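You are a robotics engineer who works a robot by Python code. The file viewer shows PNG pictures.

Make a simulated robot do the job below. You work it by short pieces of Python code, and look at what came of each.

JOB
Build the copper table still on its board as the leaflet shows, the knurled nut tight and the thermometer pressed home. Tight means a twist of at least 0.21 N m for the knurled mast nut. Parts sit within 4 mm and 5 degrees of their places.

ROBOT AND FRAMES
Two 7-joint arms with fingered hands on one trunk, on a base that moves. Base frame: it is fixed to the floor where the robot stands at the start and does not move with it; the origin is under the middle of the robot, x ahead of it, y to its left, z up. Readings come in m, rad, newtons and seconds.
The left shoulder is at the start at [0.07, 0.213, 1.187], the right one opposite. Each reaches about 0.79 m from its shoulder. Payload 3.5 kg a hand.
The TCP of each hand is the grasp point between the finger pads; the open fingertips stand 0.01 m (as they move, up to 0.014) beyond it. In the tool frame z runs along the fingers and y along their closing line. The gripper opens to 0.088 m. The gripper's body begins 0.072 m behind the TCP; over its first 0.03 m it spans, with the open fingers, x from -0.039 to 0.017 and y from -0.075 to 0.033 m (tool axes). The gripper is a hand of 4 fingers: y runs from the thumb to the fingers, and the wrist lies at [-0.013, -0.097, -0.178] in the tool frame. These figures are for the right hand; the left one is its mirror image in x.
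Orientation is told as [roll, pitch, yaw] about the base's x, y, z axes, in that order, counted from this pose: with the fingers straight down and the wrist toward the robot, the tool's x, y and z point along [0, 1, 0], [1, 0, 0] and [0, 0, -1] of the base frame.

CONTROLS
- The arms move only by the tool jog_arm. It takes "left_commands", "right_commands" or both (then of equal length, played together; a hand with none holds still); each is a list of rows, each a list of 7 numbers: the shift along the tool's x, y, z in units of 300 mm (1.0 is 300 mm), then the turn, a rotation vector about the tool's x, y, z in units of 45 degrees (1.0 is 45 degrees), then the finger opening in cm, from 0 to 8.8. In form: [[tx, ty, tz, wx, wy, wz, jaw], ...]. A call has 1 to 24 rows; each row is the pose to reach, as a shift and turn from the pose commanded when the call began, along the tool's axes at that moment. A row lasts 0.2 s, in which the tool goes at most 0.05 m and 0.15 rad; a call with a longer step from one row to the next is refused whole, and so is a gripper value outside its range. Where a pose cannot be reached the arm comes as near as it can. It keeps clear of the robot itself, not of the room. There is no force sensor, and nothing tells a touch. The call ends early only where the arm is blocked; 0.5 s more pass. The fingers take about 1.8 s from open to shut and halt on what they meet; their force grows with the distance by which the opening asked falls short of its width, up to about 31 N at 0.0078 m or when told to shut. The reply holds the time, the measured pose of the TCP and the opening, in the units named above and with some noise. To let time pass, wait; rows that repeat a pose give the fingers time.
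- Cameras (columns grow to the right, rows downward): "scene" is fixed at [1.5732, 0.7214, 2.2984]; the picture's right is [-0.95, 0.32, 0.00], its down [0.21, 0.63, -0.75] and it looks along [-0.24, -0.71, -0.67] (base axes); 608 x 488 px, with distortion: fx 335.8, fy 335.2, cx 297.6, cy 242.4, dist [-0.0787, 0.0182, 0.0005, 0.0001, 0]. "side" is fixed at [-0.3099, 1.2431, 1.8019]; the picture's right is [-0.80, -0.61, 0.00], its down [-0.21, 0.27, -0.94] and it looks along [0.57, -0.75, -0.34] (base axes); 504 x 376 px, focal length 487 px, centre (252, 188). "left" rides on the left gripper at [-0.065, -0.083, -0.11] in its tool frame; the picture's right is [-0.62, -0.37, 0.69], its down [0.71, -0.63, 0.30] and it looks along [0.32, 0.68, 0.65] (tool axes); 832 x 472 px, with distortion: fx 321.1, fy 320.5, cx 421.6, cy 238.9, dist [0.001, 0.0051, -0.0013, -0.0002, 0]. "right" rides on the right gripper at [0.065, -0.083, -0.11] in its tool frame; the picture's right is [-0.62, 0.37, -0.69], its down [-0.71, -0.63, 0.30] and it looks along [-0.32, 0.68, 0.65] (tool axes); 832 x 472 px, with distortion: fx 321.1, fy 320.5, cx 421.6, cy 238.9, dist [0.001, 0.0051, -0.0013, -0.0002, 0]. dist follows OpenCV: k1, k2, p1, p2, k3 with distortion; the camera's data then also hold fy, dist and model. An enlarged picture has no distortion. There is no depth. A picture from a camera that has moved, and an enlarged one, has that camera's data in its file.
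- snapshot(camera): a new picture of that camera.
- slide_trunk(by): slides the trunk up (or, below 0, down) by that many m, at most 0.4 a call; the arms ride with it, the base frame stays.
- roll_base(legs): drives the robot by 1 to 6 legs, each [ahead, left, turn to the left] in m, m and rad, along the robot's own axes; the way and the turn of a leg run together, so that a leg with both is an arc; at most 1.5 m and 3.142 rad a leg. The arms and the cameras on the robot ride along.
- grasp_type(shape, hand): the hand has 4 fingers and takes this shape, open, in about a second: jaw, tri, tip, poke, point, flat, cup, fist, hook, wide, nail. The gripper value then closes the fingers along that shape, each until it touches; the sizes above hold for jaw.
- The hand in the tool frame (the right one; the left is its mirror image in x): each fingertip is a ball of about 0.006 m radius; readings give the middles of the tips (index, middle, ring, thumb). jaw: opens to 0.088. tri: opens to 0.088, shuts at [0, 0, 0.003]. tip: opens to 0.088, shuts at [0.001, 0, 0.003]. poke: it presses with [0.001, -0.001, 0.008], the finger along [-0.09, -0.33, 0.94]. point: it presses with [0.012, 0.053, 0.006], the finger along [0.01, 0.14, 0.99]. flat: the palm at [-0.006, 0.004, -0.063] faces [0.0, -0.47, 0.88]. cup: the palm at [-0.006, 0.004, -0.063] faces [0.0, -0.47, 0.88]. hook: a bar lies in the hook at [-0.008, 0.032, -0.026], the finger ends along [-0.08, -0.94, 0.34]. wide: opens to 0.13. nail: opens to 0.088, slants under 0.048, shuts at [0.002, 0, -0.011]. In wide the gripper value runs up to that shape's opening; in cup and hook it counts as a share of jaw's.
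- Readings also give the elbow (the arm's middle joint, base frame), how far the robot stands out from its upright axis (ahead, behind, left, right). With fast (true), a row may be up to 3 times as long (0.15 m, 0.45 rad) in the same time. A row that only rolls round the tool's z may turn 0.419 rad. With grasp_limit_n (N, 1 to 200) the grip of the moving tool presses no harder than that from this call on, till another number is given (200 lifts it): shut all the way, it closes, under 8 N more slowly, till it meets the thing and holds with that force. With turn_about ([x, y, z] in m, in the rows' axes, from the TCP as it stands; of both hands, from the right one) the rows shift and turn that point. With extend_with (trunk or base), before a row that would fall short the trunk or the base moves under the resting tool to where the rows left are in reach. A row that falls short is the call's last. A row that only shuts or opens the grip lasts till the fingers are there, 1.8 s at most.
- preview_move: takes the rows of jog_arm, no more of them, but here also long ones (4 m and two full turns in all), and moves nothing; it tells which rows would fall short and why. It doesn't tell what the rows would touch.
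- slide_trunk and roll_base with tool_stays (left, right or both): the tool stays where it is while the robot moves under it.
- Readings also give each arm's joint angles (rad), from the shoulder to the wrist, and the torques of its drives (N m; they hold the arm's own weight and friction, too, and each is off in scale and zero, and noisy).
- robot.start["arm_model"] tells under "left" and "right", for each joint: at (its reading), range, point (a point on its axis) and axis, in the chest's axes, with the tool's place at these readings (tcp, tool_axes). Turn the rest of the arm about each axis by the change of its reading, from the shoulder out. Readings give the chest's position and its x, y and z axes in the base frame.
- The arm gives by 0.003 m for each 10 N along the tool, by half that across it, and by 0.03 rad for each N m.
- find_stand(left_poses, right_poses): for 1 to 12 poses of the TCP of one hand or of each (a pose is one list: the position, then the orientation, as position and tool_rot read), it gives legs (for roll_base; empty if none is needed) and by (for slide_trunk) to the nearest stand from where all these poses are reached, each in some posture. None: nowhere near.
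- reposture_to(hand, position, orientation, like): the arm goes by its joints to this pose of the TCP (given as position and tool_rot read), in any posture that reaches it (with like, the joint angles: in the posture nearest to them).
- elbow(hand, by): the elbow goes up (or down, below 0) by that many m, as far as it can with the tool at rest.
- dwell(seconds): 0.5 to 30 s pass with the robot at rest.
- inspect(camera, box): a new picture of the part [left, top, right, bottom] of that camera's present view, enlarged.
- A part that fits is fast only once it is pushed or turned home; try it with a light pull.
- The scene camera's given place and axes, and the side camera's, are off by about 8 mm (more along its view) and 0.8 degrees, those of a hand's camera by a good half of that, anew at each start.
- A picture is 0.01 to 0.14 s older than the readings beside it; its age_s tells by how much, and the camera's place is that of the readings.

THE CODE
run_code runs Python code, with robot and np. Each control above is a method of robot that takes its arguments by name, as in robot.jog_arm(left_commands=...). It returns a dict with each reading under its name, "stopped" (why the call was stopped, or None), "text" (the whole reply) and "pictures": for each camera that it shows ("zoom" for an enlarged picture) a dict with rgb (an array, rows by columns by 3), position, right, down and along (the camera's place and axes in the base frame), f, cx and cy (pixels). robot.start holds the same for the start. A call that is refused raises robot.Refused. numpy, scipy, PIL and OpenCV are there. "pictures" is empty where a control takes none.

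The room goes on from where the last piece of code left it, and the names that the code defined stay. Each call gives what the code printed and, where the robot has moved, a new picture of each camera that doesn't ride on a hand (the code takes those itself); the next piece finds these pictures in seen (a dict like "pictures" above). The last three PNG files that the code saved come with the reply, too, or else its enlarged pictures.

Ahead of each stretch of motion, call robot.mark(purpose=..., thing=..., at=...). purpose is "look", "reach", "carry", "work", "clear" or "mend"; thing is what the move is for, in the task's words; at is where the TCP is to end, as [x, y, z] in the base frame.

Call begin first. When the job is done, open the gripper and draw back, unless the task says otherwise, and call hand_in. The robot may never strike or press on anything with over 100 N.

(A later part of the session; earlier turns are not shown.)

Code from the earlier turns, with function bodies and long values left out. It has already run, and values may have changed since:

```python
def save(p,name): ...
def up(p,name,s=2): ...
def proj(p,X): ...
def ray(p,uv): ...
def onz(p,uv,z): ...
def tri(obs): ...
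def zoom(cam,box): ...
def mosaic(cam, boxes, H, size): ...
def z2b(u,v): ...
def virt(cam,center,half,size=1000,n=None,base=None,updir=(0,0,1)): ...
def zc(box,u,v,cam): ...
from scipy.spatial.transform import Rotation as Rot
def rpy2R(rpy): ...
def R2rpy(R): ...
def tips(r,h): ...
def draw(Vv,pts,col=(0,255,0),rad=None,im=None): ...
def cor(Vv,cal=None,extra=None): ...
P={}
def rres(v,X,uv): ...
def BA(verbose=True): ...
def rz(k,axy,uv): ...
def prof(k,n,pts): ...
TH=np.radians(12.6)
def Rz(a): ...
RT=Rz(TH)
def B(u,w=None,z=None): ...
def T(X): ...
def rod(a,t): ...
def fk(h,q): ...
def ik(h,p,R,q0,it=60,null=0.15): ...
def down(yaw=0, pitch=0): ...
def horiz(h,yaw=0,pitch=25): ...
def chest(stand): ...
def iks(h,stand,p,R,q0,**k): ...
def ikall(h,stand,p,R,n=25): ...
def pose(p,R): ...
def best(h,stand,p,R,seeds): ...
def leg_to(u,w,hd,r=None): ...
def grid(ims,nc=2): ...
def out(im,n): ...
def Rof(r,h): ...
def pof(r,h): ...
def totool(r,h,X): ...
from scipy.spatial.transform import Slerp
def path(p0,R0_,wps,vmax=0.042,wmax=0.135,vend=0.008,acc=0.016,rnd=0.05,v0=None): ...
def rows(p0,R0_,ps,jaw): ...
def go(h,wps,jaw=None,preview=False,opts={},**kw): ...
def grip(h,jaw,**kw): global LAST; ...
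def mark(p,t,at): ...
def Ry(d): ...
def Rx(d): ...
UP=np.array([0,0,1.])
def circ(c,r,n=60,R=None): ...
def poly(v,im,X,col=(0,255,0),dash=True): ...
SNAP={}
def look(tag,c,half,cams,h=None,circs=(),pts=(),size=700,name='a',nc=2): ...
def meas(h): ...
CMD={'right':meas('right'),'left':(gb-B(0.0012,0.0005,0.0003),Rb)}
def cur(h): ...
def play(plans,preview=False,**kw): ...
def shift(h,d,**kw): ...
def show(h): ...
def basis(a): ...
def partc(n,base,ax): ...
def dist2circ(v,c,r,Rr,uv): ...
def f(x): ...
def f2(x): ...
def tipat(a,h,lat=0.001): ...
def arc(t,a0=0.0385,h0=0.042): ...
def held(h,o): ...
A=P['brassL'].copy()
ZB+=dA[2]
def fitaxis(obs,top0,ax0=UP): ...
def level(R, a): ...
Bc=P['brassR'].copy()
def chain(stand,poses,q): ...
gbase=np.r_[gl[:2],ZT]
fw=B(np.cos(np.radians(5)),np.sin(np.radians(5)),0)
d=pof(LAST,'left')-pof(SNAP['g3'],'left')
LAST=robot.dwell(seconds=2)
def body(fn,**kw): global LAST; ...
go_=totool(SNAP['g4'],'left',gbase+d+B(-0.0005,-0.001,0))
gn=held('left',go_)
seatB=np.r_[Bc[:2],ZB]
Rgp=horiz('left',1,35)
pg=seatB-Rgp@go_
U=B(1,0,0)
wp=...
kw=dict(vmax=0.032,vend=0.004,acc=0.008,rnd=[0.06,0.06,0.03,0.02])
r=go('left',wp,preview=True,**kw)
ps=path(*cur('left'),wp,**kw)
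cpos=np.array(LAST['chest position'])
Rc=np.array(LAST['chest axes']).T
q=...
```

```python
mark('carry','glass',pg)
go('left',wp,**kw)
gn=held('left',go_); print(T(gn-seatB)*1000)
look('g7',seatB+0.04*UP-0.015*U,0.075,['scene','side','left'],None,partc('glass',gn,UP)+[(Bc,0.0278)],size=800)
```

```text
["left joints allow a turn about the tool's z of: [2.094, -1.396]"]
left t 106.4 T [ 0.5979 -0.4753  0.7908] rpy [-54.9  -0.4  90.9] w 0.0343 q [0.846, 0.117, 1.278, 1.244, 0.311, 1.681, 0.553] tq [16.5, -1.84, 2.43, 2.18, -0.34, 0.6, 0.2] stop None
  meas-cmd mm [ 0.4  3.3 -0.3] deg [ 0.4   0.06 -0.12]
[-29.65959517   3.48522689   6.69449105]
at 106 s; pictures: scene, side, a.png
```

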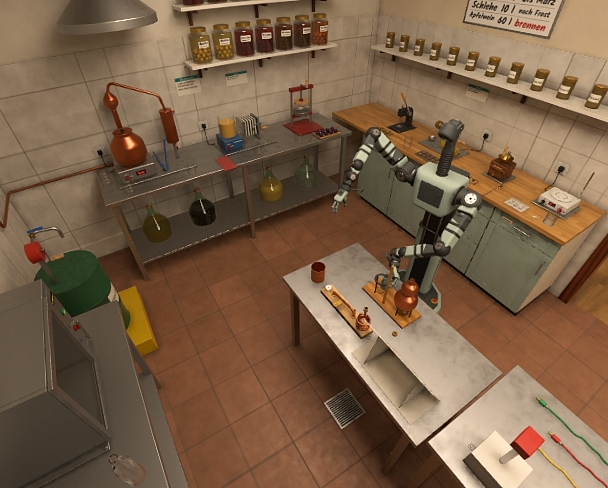

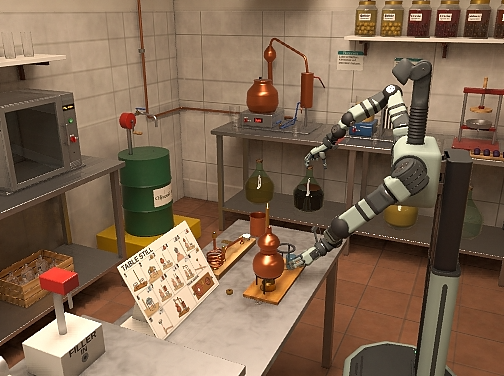

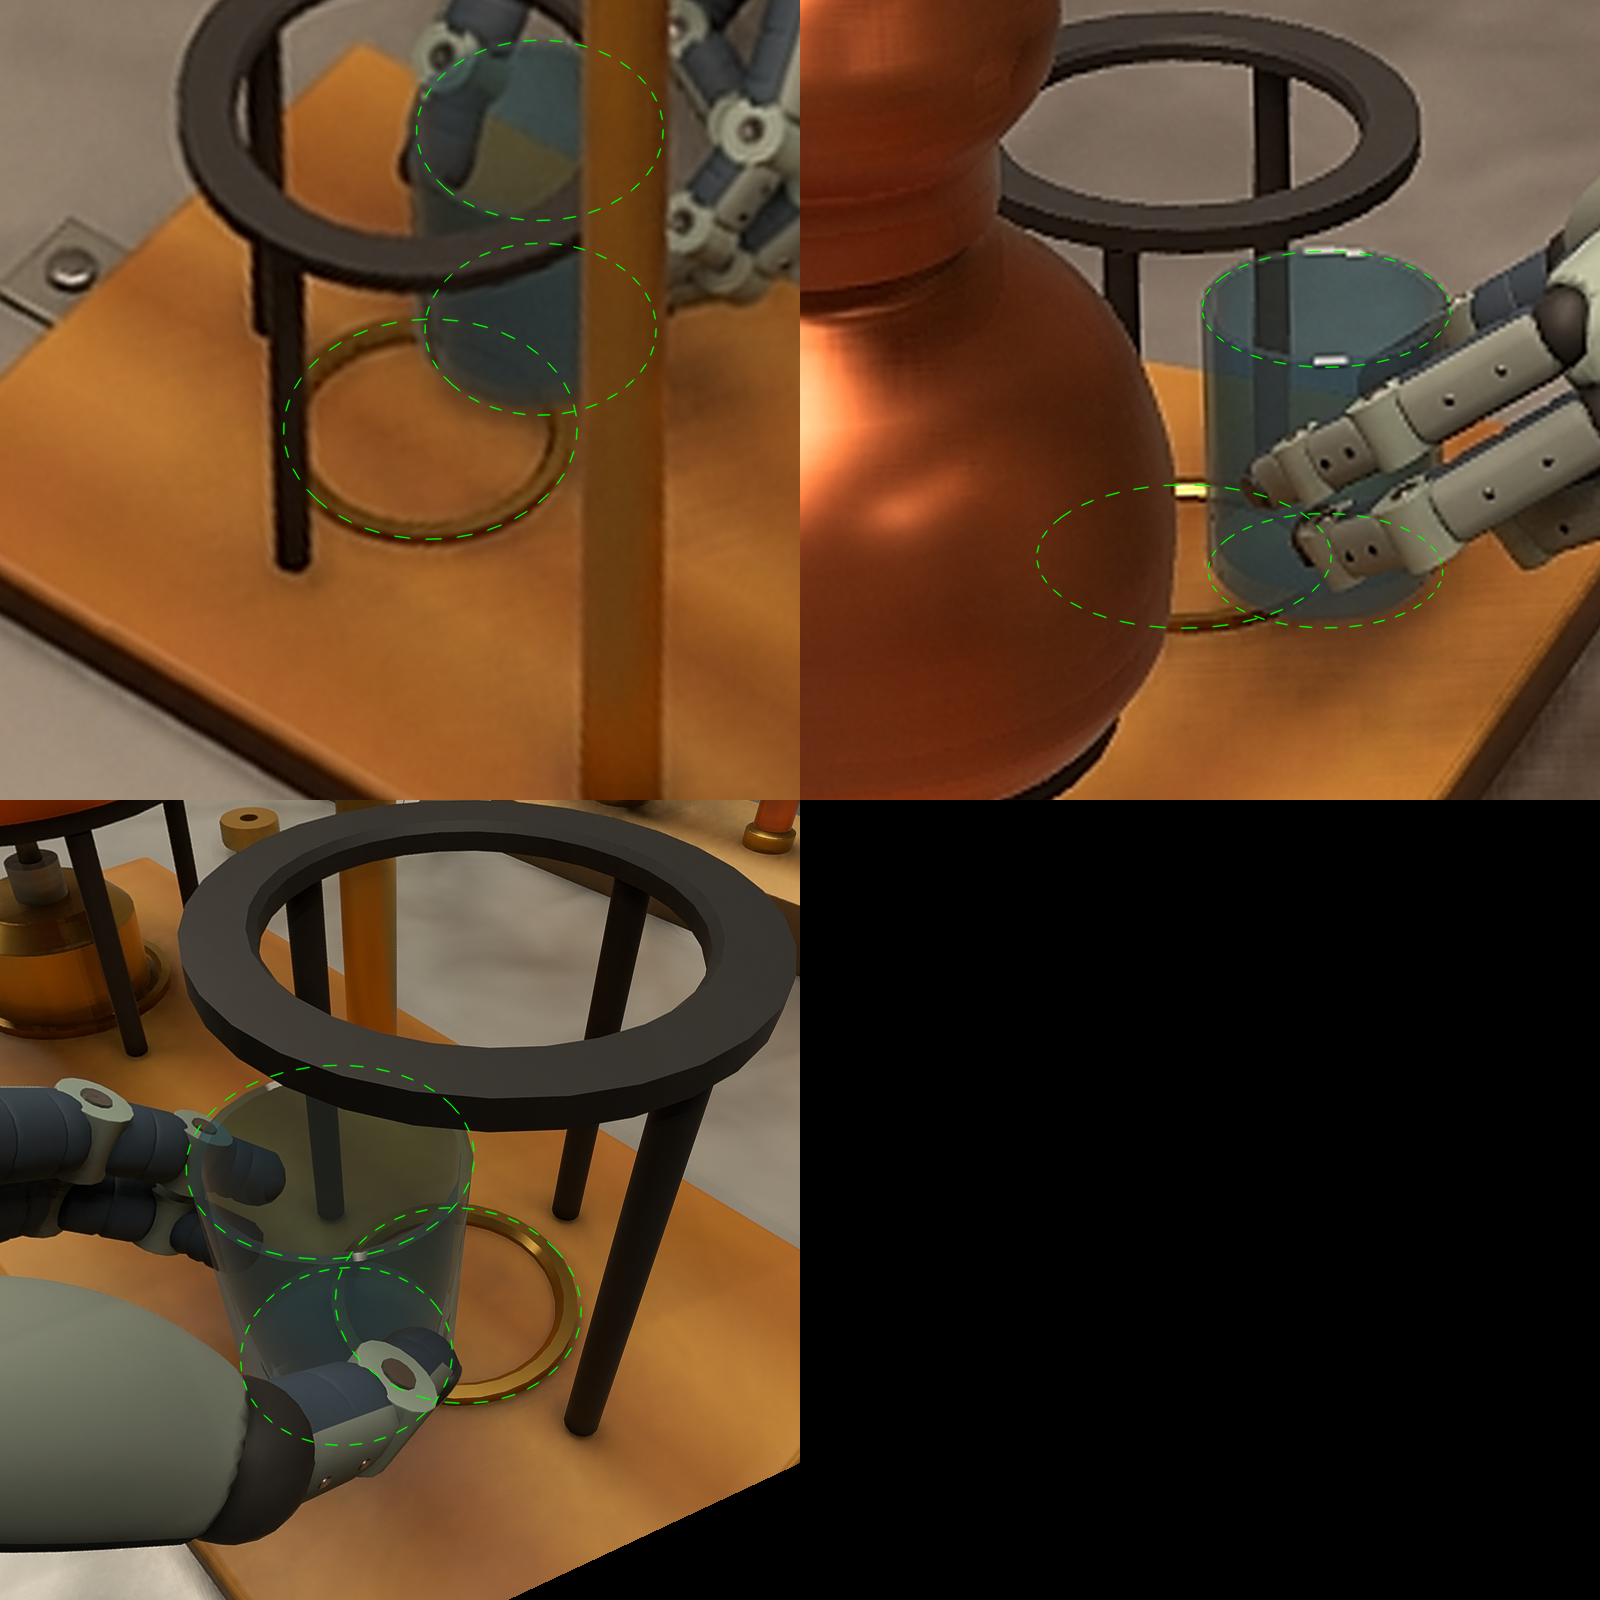

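```python
go_=totool(LAST,'left',gn+B(0.0006,-0.0014,0))
p,R=cur('left')
go('left',[(p+B(0.012,-0.002,-0.0005),R),(p+B(0.0288,-0.002,-0.001),R)],vmax=0.007,vend=0.002,acc=0.003,rnd=0.005)
gn=held('left',go_); print(T(gn-seatB)*1000, LAST['left_fingertips'])
look('g8',seatB+0.03*UP-0.005*U,0.06,['scene','side','left'],None,partc('glass',gn,UP)+[(Bc,0.0278)],size=800)
```

```text
["left joints allow a turn about the tool's z of: [1.92, -1.571]"]
left t 107.9 T [ 0.6262 -0.4774  0.7903] rpy [-54.9  -0.4  90.9] w 0.0343 q [0.867, 0.056, 1.288, 1.108, 0.305, 1.59, 0.522] tq [17.51, -3.33, 2.41, 2.13, -0.41, 0.6, 0.1] stop None
  meas-cmd mm [-0.1  3.2  0.2] deg [ 0.4   0.06 -0.12]
[-0.74194687 -0.04333947  6.19449105] [[-0.0066, 0.0216, 0.0043], [0.0073, 0.0201, 0.0025], [0.0225, -0.0037, -0.0548], [-0.0003, -0.0276, 0.0028]]
at 108 s; pictures: scene, side, a.png
```

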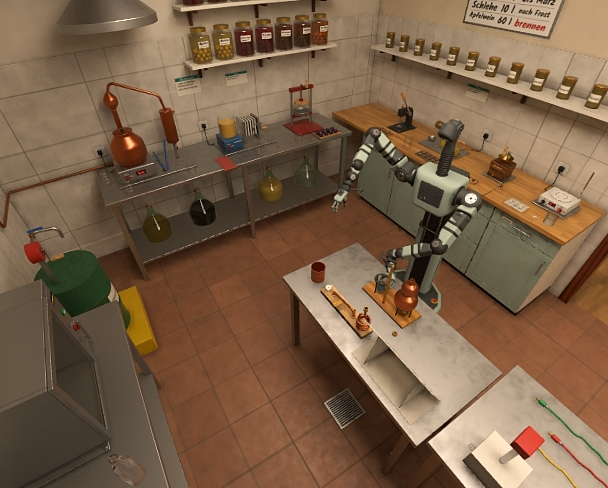

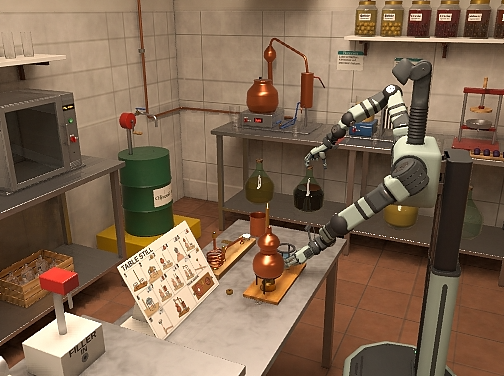

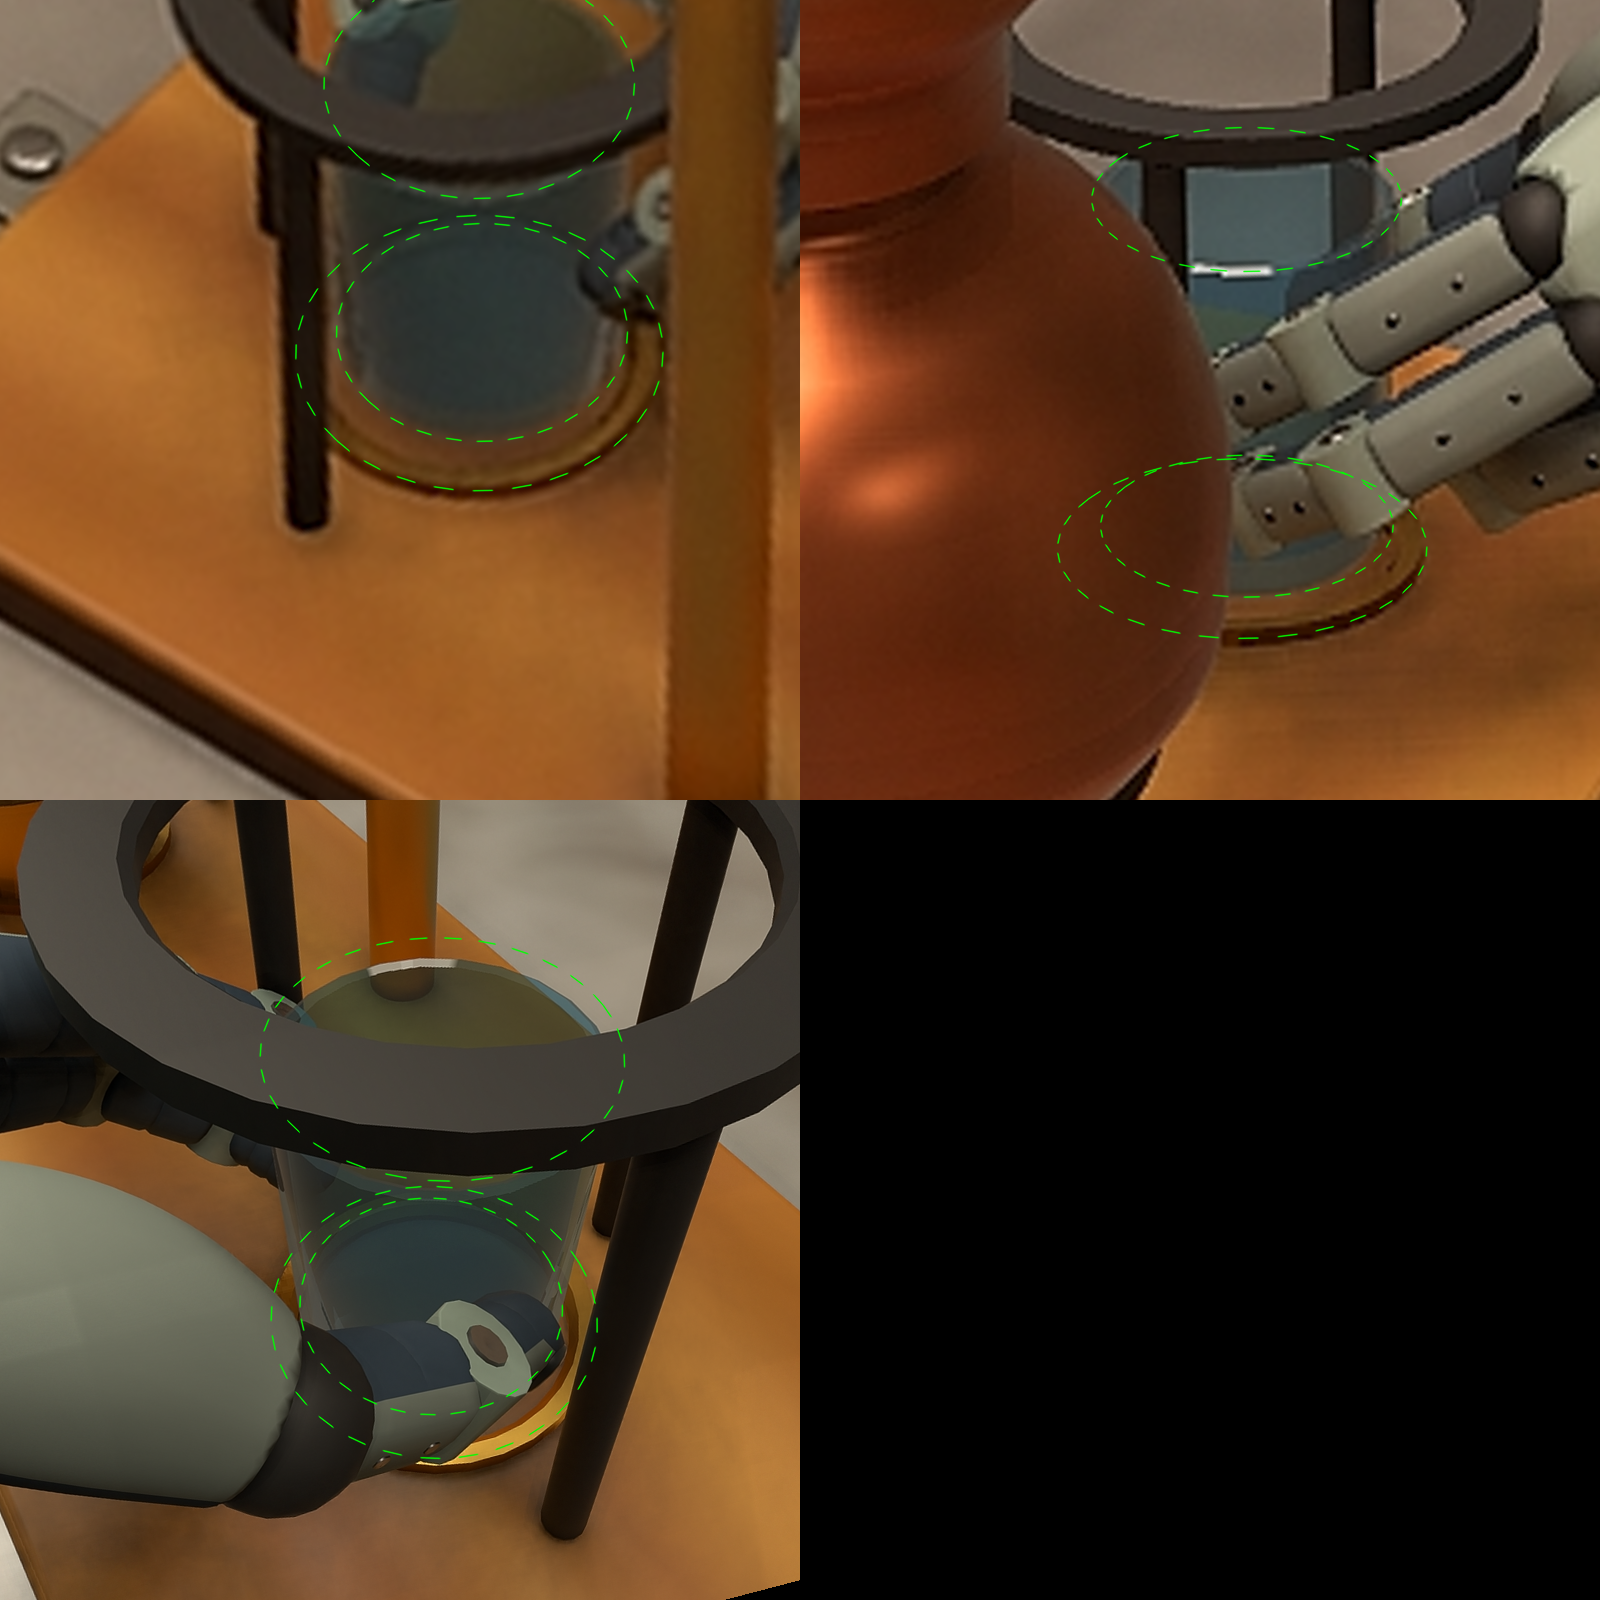

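```python
shift('left',B(0.0006,0,-0.0072),vmax=0.003,vend=0.002,acc=0.003)
gn=held('left',go_); print(T(gn-seatB)*1000, LAST['left_fingertips'])
look('g9',seatB+0.03*UP-0.005*U,0.06,['scene','side'],None,partc('glass',seatB,UP)+[(Bc,0.0278)],size=800)
```

```text
["left joints allow a turn about the tool's z of: [1.92, -1.571]"]
left t 108.9 T [ 0.6262 -0.4791  0.7844] rpy [-55.1  -0.5  90.9] w 0.0343 q [0.862, 0.04, 1.271, 1.072, 0.293, 1.571, 0.527] tq [14.34, -3.34, 2.32, 1.39, -0.21, 0.02, 0.05] stop None
  meas-cmd mm [-0.8  1.5  1.5] deg [ 0.46 -0.11 -0.07]
[-0.73289688 -1.73244043  0.30921396] [[-0.0066, 0.0216, 0.0043], [0.0073, 0.0201, 0.0025], [0.0225, -0.0037, -0.0548], [-0.0003, -0.0276, 0.0028]]
at 109 s; pictures: scene, side, a.png
```

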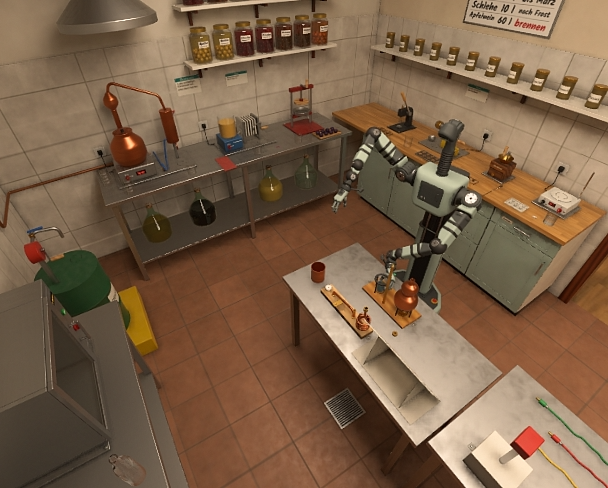

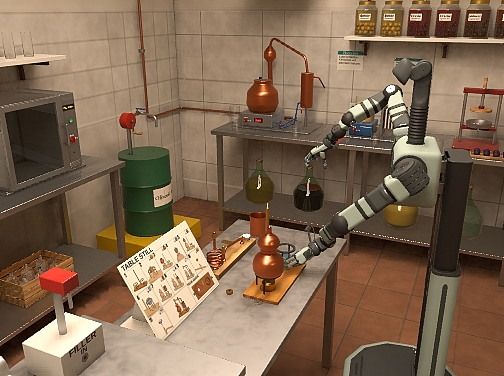

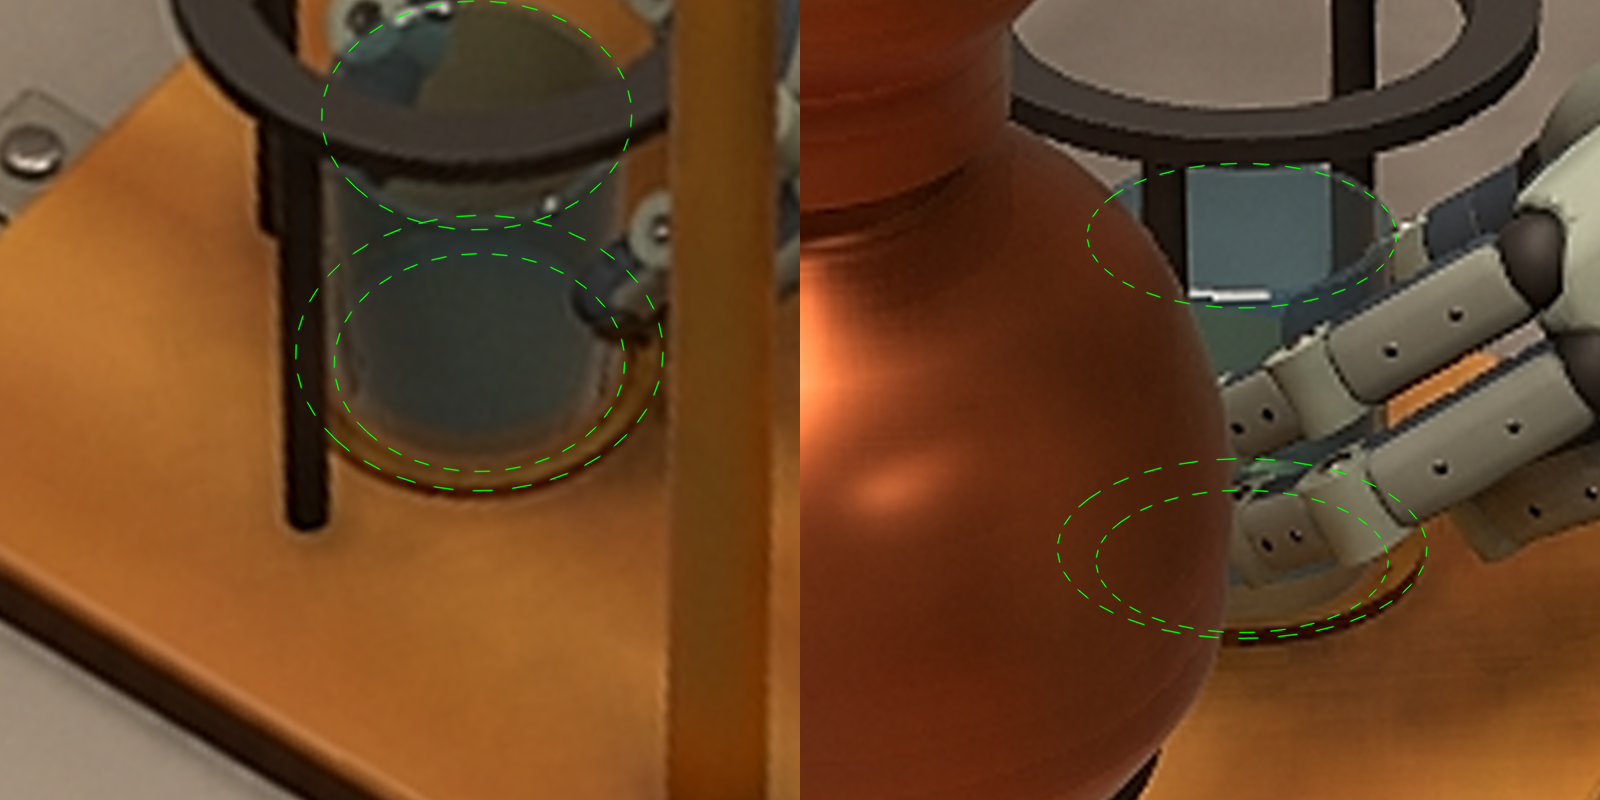

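```python
p,R=cur('left')
mark('clear','glass',p-0.085*U+0.015*UP)
grip('left',5.2)
go('left',[(p+B(-0.035,0,0.003),R,0.012),(p+B(-0.085,0.005,0.02),horiz('left',-5,35))],vmax=0.025,vend=0.006,acc=0.008,rnd=0.015)
look('g10',seatB+0.03*UP,0.06,['scene','side','left'],None,partc('glass',seatB,UP)+[(Bc,0.0278)],size=800)
```

```text
left t 110.6 T [ 0.6261 -0.4809  0.7827] rpy [-54.9  -0.5  90.8] w 0.0487 q [0.859, 0.035, 1.272, 1.068, 0.293, 1.569, 0.527] tq [17.01, -0.37, 2.64, 0.35, -0.36, 1.06, 0.13] stop None
[[-6.2, 29.3, 3.7], [8.4, 31.7, 3.1], [21.4, -5.6, -45.4], [-0.9, -30.2, 2.0]]
["left joints allow a turn about the tool's z of: [2.443, -1.396]"]
left t 112.2 T [ 0.5417 -0.4736  0.804 ] rpy [-55.1  -0.2  85.1] w 0.0536 q [0.848, 0.241, 1.22, 1.539, 0.464, 1.806, 0.714] tq [14.81, -1.75, 2.37, 2.55, -0.21, 0.46, 0.11] stop None
  meas-cmd mm [-0.2  2.   1.1] deg [ 0.22 -0.08  0.15]
at 112 s; pictures: scene, side, a.png
```

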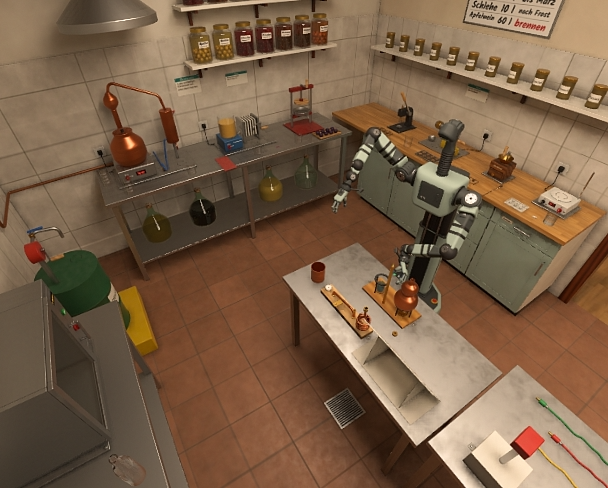

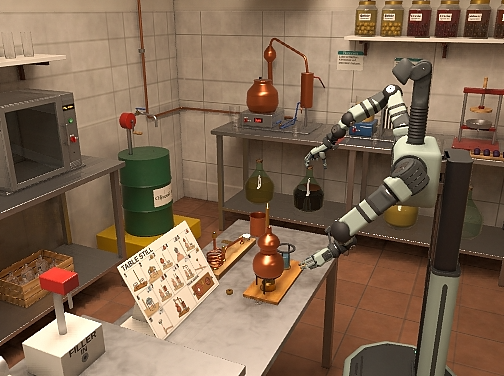

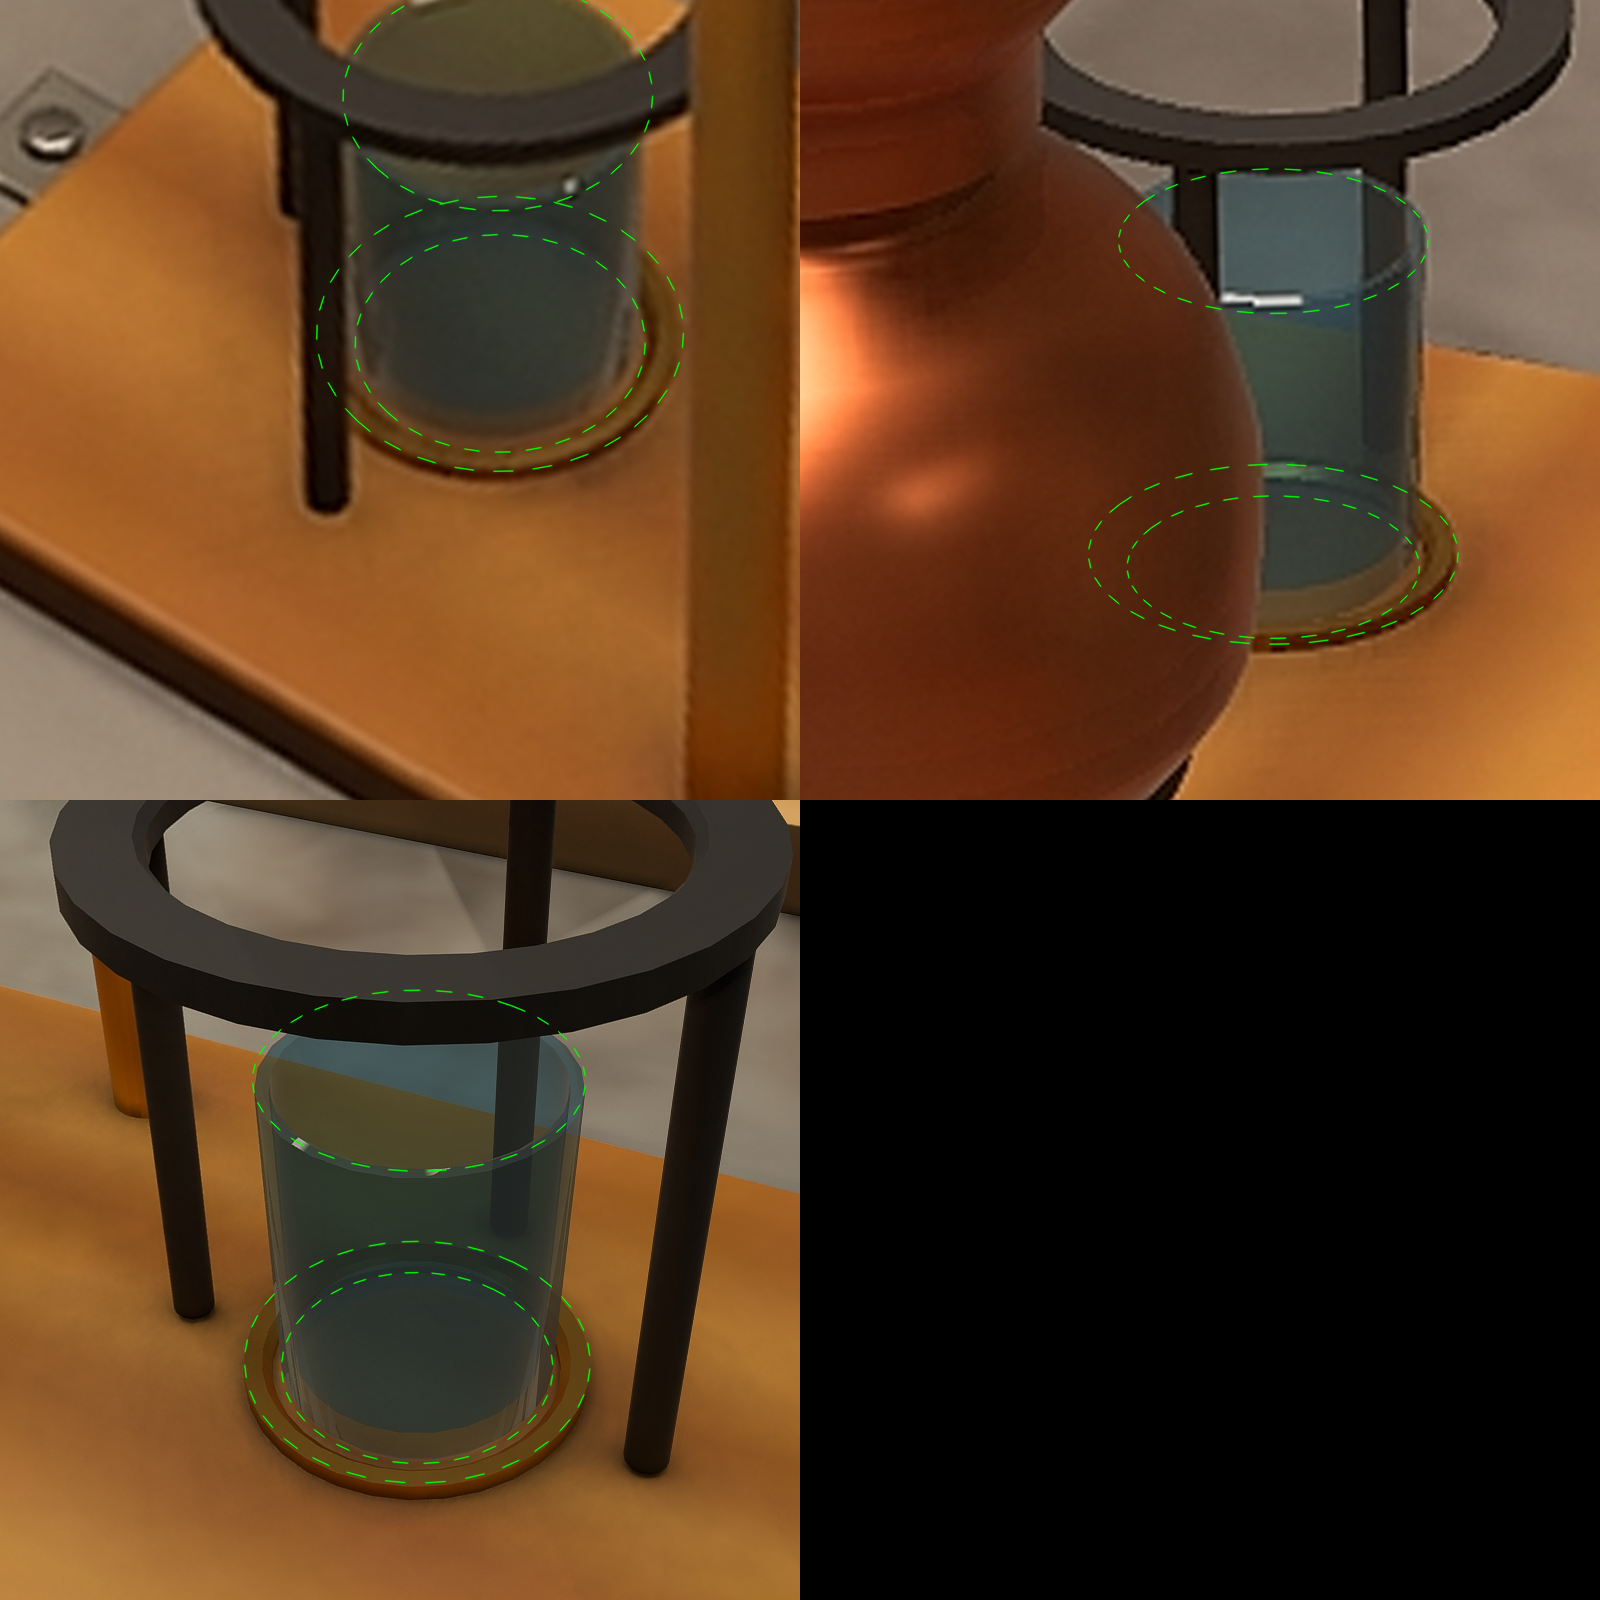

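```python
Mt=T(P['stud']); At=T(A); Bt=T(Bc)
def segd(a,b,c,d):
    s=np.linspace(0,1,15)[:,None]; X=a+(b-a)*s; v=d-c; t=np.clip((X-c)@v/(v@v),0,1)[:,None]
    return np.linalg.norm(X-c-t*v,axis=1).min()
OBST=dict(mast=(np.r_[Mt[:2],0.76],np.r_[Mt[:2],1.077],0.008),helm=(np.r_[At[:2],0.86],np.r_[At[:2],0.975],0.046),hneck=(np.r_[At[:2],0.97],np.r_[At[:2],1.015],0.012),coil=(np.r_[Bt[:2],0.9],np.r_[Bt[:2],1.012],0.012))
def clear(h,q,cpos,Rc,obst=None):
    p,R,J,pt=fk(h,q); pt=(pt@Rc.T+cpos)@RT; p=T(Rc@p+cpos); R=RT.T@Rc@R
    sx=1 if h=='right' else -1
    segs=[(pt[2],pt[3],0.06),(pt[3],pt[4],0.055),(pt[4],pt[5],0.05),(pt[5],pt[6],0.045),(pt[6],p+R@[-0.013*sx,-0.05,-0.115],0.04),(p+R@[0.065*sx,-0.083,-0.11],p+R@[0.07*sx,-0.1,-0.13],0.022)]
    return min((segd(a,b,c,d)-r-rr,n,i) for i,(a,b,r) in enumerate(segs) for n,(c,d,rr) in (obst or OBST).items())
qL=[1.955,0.483,0.45,1.62,0.332,0.281,-0.48]; qR=[2.3,0.3,0.2,1.8,0.2,0.2,-0.3]
TASK=[('right','can',(.888,-.7645,.83),down(0)),('right','canP',(.633,-.482,.95),down(10)),('left','coil',(.895,-.331,.925),down(-10)),('left','coilP',(.633,-.482,1.15),down(-10)),('left','coilP2',(.633,-.482,1.01),down(-10)),
('right','pipe',(.896,-.475,.815),down(0)),('right','pipeP',(.633,-.365,1.07),down(0)),('right','pipeUp',(.70,-.42,1.14),down(0)),('left','nut',(.766,-.2135,.753),down(-30)),('left','nut+40',(.683,-.399,1.075),down(30)),('left','nut-120',(.683,-.399,1.075),down(-110)),('right','th',(.896,-.642,.785),down(10)),('right','thP',(.633,-.297,1.1),down(20))]
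for st_ in [(0.24,-0.42,0,1.187),(0.24,-0.47,8,1.187),(0.22,-0.42,8,1.187),(0.24,-0.42,8,1.257),(0.24,-0.38,0,1.257),(0.27,-0.45,5,1.257)]:
    c,Rc=chest(st_); o=[]
    for h,n,p,R in TASK:
        m,q=best(h,st_,B(*p),R,[qL if h=='left' else qR])
        o.append('%s %.2f/%s'%(n,m,'--' if q is None else '%.0f'%(clear(h,q,c,Rc)[0]*1000)))
    print(st_,' | '.join(o))
```

```text
(0.24, -0.42, 0, 1.187) can 0.82/229 | canP 0.13/22 | coil 0.53/74 | coilP 0.33/172 | coilP2 0.27/72 | pipe 0.29/46 | pipeP 0.27/100 | pipeUp 0.32/136 | nut 0.89/5 | nut+40 0.26/76 | nut-120 0.59/77 | th 0.62/153 | thP 0.26/133
(0.24, -0.47, 8, 1.187) can 0.91/229 | canP 0.12/22 | coil 0.44/74 | coilP 0.35/172 | coilP2 0.32/72 | pipe 0.35/55 | pipeP 0.23/100 | pipeUp 0.31/136 | nut 0.80/5 | nut+40 0.29/76 | nut-120 0.61/77 | th 0.70/153 | thP 0.22/133
(0.22, -0.42, 8, 1.187) can 0.98/229 | canP 0.08/22 | coil 0.26/74 | coilP 0.30/172 | coilP2 0.19/72 | pipe 0.43/52 | pipeP 0.37/100 | pipeUp 0.28/136 | nut 0.69/5 | nut+40 0.13/76 | nut-120 0.49/77 | th 0.77/153 | thP 0.36/133
(0.24, -0.42, 8, 1.257) can 0.97/229 | canP 0.12/22 | coil 0.29/74 | coilP 0.26/172 | coilP2 0.13/72 | pipe 0.41/56 | pipeP 0.26/100 | pipeUp 0.37/136 | nut 0.65/5 | nut+40 0.10/76 | nut-120 0.49/77 | th 0.75/153 | thP 0.28/133
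(0.24, -0.38, 0, 1.257) can 0.63/216 | canP 0.16/22 | coil 0.41/74 | coilP 0.24/172 | coilP2 0.11/72 | pipe 0.32/44 | pipeP 0.28/100 | pipeUp 0.39/136 | nut 0.74/5 | nut+40 0.10/76 | nut-120 0.56/77 | th 0.51/130 | thP 0.29/133
(0.27, -0.45, 5, 1.257) can 0.89/229 | canP 0.13/22 | coil 0.51/74 | coilP 0.36/172 | coilP2 0.18/72 | pipe 0.33/61 | pipeP 0.13/100 | pipeUp 0.40/136 | nut 0.80/5 | nut+40 0.21/76 | nut-120 0.63/77 | th 0.67/153 | thP 0.15/133
at 112 s; pictures: none, as the robot has not moved
```

```python
TASK[8]=('left','nut',(.766,-.2135,.753),down(-65))
for st_ in [(0.21,-0.43,4,1.257),(0.21,-0.43,4,1.2),(0.22,-0.44,3,1.2),(0.2,-0.43,3,1.15)]:
    c,Rc=chest(st_); o=[]
    for h,n,p,R in TASK:
        m,q=best(h,st_,B(*p),R,[qL if h=='left' else qR])
        o.append('%s %.2f/%s'%(n,m,'--' if q is None else '%.0f'%(clear(h,q,c,Rc)[0]*1000)))
    print(st_,' | '.join(o))
p,R=cur('left')
S_=Slerp([0,1],Rot.from_matrix([R,down(-3)]))
wp=[(B(0.50,-0.40,0.88),S_(0.3).as_matrix()),(B(0.49,-0.29,1.03),S_(0.8).as_matrix()),(B(0.53,-0.25,1.13),down(-3))]
kw=dict(vmax=0.045,wmax=0.14,vend=0.008,acc=0.014,rnd=0.06)
r=go('left',wp,jaw=3.6,preview=True,**kw)
def sim(h,ps,step=2,obst=None):
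    cpos=np.array(LAST['chest position']); Rc=np.array(LAST['chest axes']).T; q=np.array(LAST[h+'_joint angles']); o=[]
    for p,R in ps:
        q,e,m=ik(h,Rc.T@(p-cpos),Rc.T@R,q,it=10,null=0.05); c=clear(h,q,cpos,Rc,obst); o.append((round(float(m),2),int(c[0]*1000)))
    print(o[::step],o[-1],q.round(2))
sim('left',path(p,R,wp,**kw))
```

```text
(0.21, -0.43, 4, 1.257) can 0.62/226 | canP 0.28/22 | coil 0.33/74 | coilP 0.34/172 | coilP2 0.23/72 | pipe 0.16/10 | pipeP 0.23/100 | pipeUp 0.42/136 | nut 0.43/69 | nut+40 0.18/76 | nut-120 0.54/77 | th 0.25/125 | thP 0.23/133
(0.21, -0.43, 4, 1.2) can 0.85/229 | canP 0.20/22 | coil 0.37/74 | coilP 0.38/172 | coilP2 0.27/72 | pipe 0.28/31 | pipeP 0.28/100 | pipeUp 0.35/136 | nut 0.73/69 | nut+40 0.21/76 | nut-120 0.57/77 | th 0.64/145 | thP 0.27/133
(0.22, -0.44, 3, 1.2) can 0.82/229 | canP 0.20/22 | coil 0.45/74 | coilP 0.38/172 | coilP2 0.30/72 | pipe 0.25/35 | pipeP 0.24/100 | pipeUp 0.35/136 | nut 0.78/69 | nut+40 0.25/76 | nut-120 0.62/77 | th 0.62/151 | thP 0.23/133
(0.2, -0.43, 3, 1.15) can 0.83/227 | canP 0.22/22 | coil 0.38/71 | coilP 0.33/172 | coilP2 0.32/72 | pipe 0.27/22 | pipeP 0.31/100 | pipeUp 0.29/136 | nut 0.78/69 | nut+40 0.23/76 | nut-120 0.59/77 | th 0.63/142 | thP 0.28/133
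15 rows; every row is in reach
left fingertips at the last pose, as now bent (base frame): [[0.604, -0.13, 1.128], [0.601, -0.115, 1.128], [0.561, -0.108, 1.177], [0.538, -0.133, 1.128]]
[(0.2, 134), (0.21, 146), (0.32, 165), (0.18, 158), (0.0, 203), (0.0, 213), (0.0, 218), (0.0, 185)] (0.0, 185) [ 1.14 -0.4  -2.09  2.12  0.85  2.01  2.73]
at 112 s; pictures: scene, side
```

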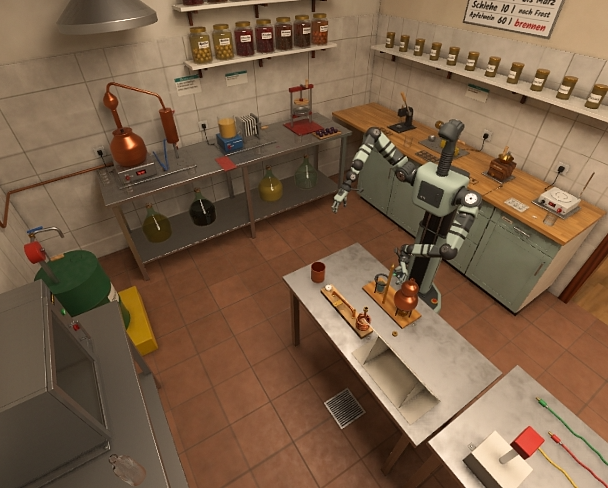

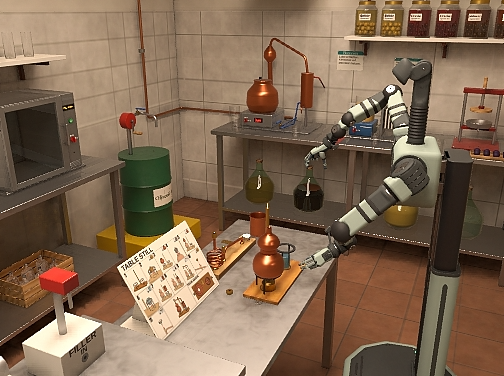

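```python
S_=Slerp([0,1],Rot.from_matrix([R,down(5)]))
wp=[(B(0.505,-0.36,0.83),S_(0.2).as_matrix()),(B(0.515,-0.20,0.90),S_(0.65).as_matrix()),(B(0.57,-0.13,1.06),down(5))]
r=go('left',wp,jaw=3.6,preview=True,**kw)
sim('left',path(p,R,wp,**kw))
```

```text
15 rows; every row is in reach
left fingertips at the last pose, as now bent (base frame): [[0.616, 0.0, 1.058], [0.611, 0.016, 1.058], [0.571, 0.016, 1.107], [0.552, -0.012, 1.058]]
[(0.22, 132), (0.28, 142), (0.5, 147), (0.21, 130), (0.0, 162), (0.0, 132), (0.0, 171), (0.0, 178)] (0.0, 178) [ 0.73  0.09 -2.57  1.72 -0.23  1.88  2.27]
at 112 s; pictures: scene, side
```

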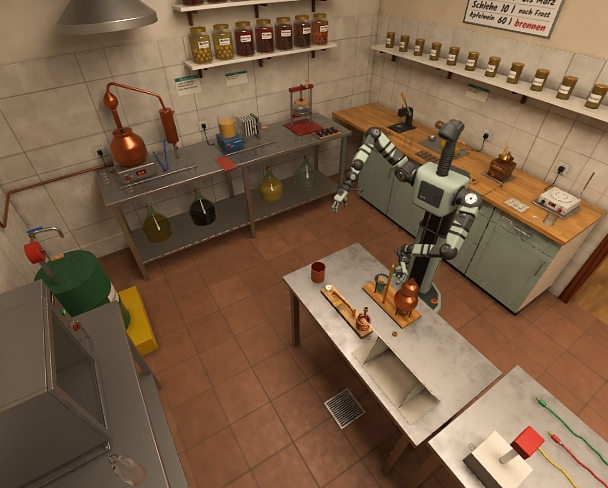

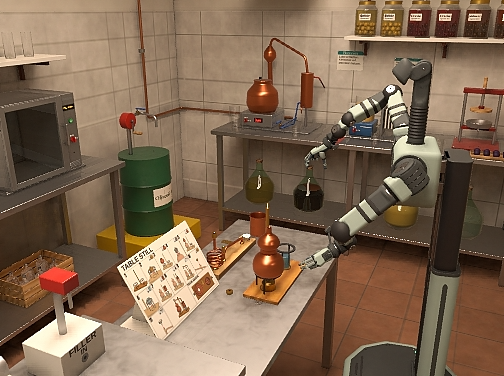

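```python
Rm=horiz('left',-10,40)
S_=Slerp([0,1],Rot.from_matrix([Rm,down(5)]))
wp=[(B(0.51,-0.36,0.83),horiz('left',-15,37)),(B(0.52,-0.20,0.87),S_(0.15).as_matrix()),(B(0.56,-0.12,0.96),S_(0.65).as_matrix()),(B(0.58,-0.11,1.06),down(5))]
r=go('left',wp,jaw=3.6,preview=True,**kw)
cpos=np.array(LAST['chest position']); Rc=np.array(LAST['chest axes']).T; q=np.array(LAST['left_joint angles'])
for pp,RR in path(p,R,wp,**kw):
    q,e,m=ik('left',Rc.T@(pp-cpos),Rc.T@RR,q,it=8,null=0.03); print(T(pp).round(2),q.round(2),round(m,2),round(e,4),clear('left',q,cpos,Rc))
```

```text
18 rows; every row is in reach
left fingertips at the last pose, as now bent (base frame): [[0.621, 0.022, 1.058], [0.616, 0.037, 1.058], [0.576, 0.038, 1.107], [0.557, 0.01, 1.058]]
[ 0.54 -0.46  0.81] [0.88 0.29 1.2  1.59 0.47 1.79 0.73] 0.22 0.0 (np.float64(0.13231690457639275), 'coil', 5)
[ 0.53 -0.44  0.81] [0.94 0.37 1.13 1.69 0.5  1.76 0.77] 0.24 0.0 (np.float64(0.13389490638091942), 'coil', 5)
[ 0.52 -0.4   0.82] [1.06 0.47 0.99 1.81 0.53 1.71 0.87] 0.3 0.0 (np.float64(0.1443306546553347), 'coil', 5)
[ 0.51 -0.36  0.83] [1.22 0.52 0.8  1.9  0.58 1.63 1.  ] 0.38 0.0 (np.float64(0.15641955220578457), 'helm', 4)
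[ 0.51 -0.31  0.84] [1.41 0.51 0.56 1.95 0.62 1.53 1.16] 0.48 0.0 (np.float64(0.13758770373343837), 'helm', 5)
[ 0.52 -0.27  0.85] [1.57 0.38 0.28 1.97 0.59 1.4  1.34] 0.55 0.0 (np.float64(0.11921444947805056), 'helm', 5)
[ 0.52 -0.23  0.86] [ 1.67  0.14 -0.07  1.97  0.41  1.28  1.51] 0.54 0.0 (np.float64(0.1078582240755978), 'helm', 5)
[ 0.53 -0.19  0.88] [ 1.62 -0.16 -0.51  1.96  0.06  1.21  1.59] 0.24 0.0 (np.float64(0.104258639836856), 'helm', 5)
[ 0.53 -0.18  0.9 ] [ 1.47 -0.34 -0.9   1.94 -0.27  1.2   1.57] 0.06 0.0 (np.float64(0.10534883569741228), 'helm', 5)
[ 0.54 -0.16  0.91] [ 1.28 -0.4  -1.28  1.9  -0.58  1.22  1.5 ] 0.0 0.0009 (np.float64(0.10898930455746027), 'helm', 5)
[ 0.55 -0.15  0.93] [ 1.1  -0.37 -1.63  1.83 -0.87  1.27  1.42] 0.03 0.0 (np.float64(0.11433429042566344), 'helm', 5)
[ 0.55 -0.13  0.95] [ 0.96 -0.27 -1.94  1.74 -1.11  1.34  1.36] 0.14 0.0 (np.float64(0.12252314252951703), 'helm', 5)
[ 0.56 -0.12  0.97] [ 0.85 -0.12 -2.23  1.65 -1.33  1.46  1.32] 0.13 0.0 (np.float64(0.13298425373723727), 'helm', 5)
[ 0.57 -0.12  0.99] [ 0.75  0.06 -2.54  1.57 -1.46  1.64  1.37] 0.0 0.0 (np.float64(0.14562272509606228), 'helm', 5)
[ 0.57 -0.11  1.01] [ 0.7   0.15 -2.57  1.59 -1.21  1.76  1.64] 0.0 0.0479 (np.float64(0.17630346418903547), 'helm', 5)
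[ 0.58 -0.11  1.04] [ 0.72  0.16 -2.57  1.61 -0.85  1.8   1.89] 0.0 0.0491 (np.float64(0.18258255164607412), 'helm', 1)
[ 0.58 -0.11  1.05] [ 0.75  0.16 -2.57  1.61 -0.57  1.83  2.04] 0.0 0.0333 (np.float64(0.1825219619692489), 'helm', 1)
[ 0.58 -0.11  1.06] [ 0.78  0.15 -2.57  1.61 -0.4   1.85  2.13] 0.0 0.0187 (np.float64(0.181223403791688), 'helm', 1)
at 112 s; pictures: scene, side
```

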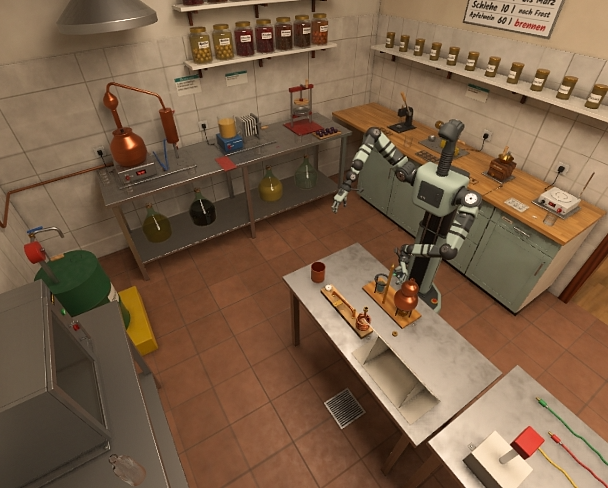

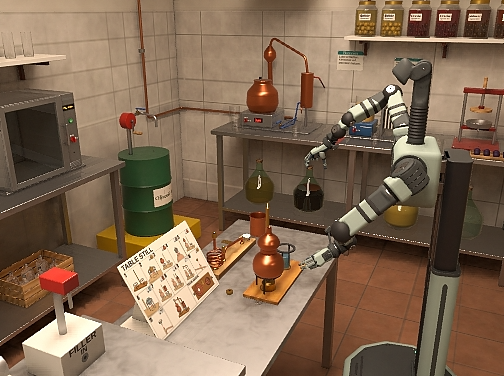

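```python
mark('clear','glass',wp[-1][0])
go('left',wp,jaw=3.6,**kw); print('elbow',T(LAST['left_elbow']).round(2))
```

```text
["left joints allow a turn about the tool's z of: [0.873, -0.873]"]
left t 116.2 T [ 0.5788 -0.1076  1.0607] rpy [ 0.  -0.1  5.1] w 0.0363 q [1.78, -0.037, -1.484, 1.417, -1.452, 0.426, 0.115] tq [20.42, -1.6, -3.95, -0.32, 0.04, 0.53, 0.09] stop None
  meas-cmd mm [-1.2  2.4  0.7] deg [ 0.01 -0.06  0.1 ]
elbow [ 0.43 -0.33  1.32]
at 116 s; pictures: scene, side
```

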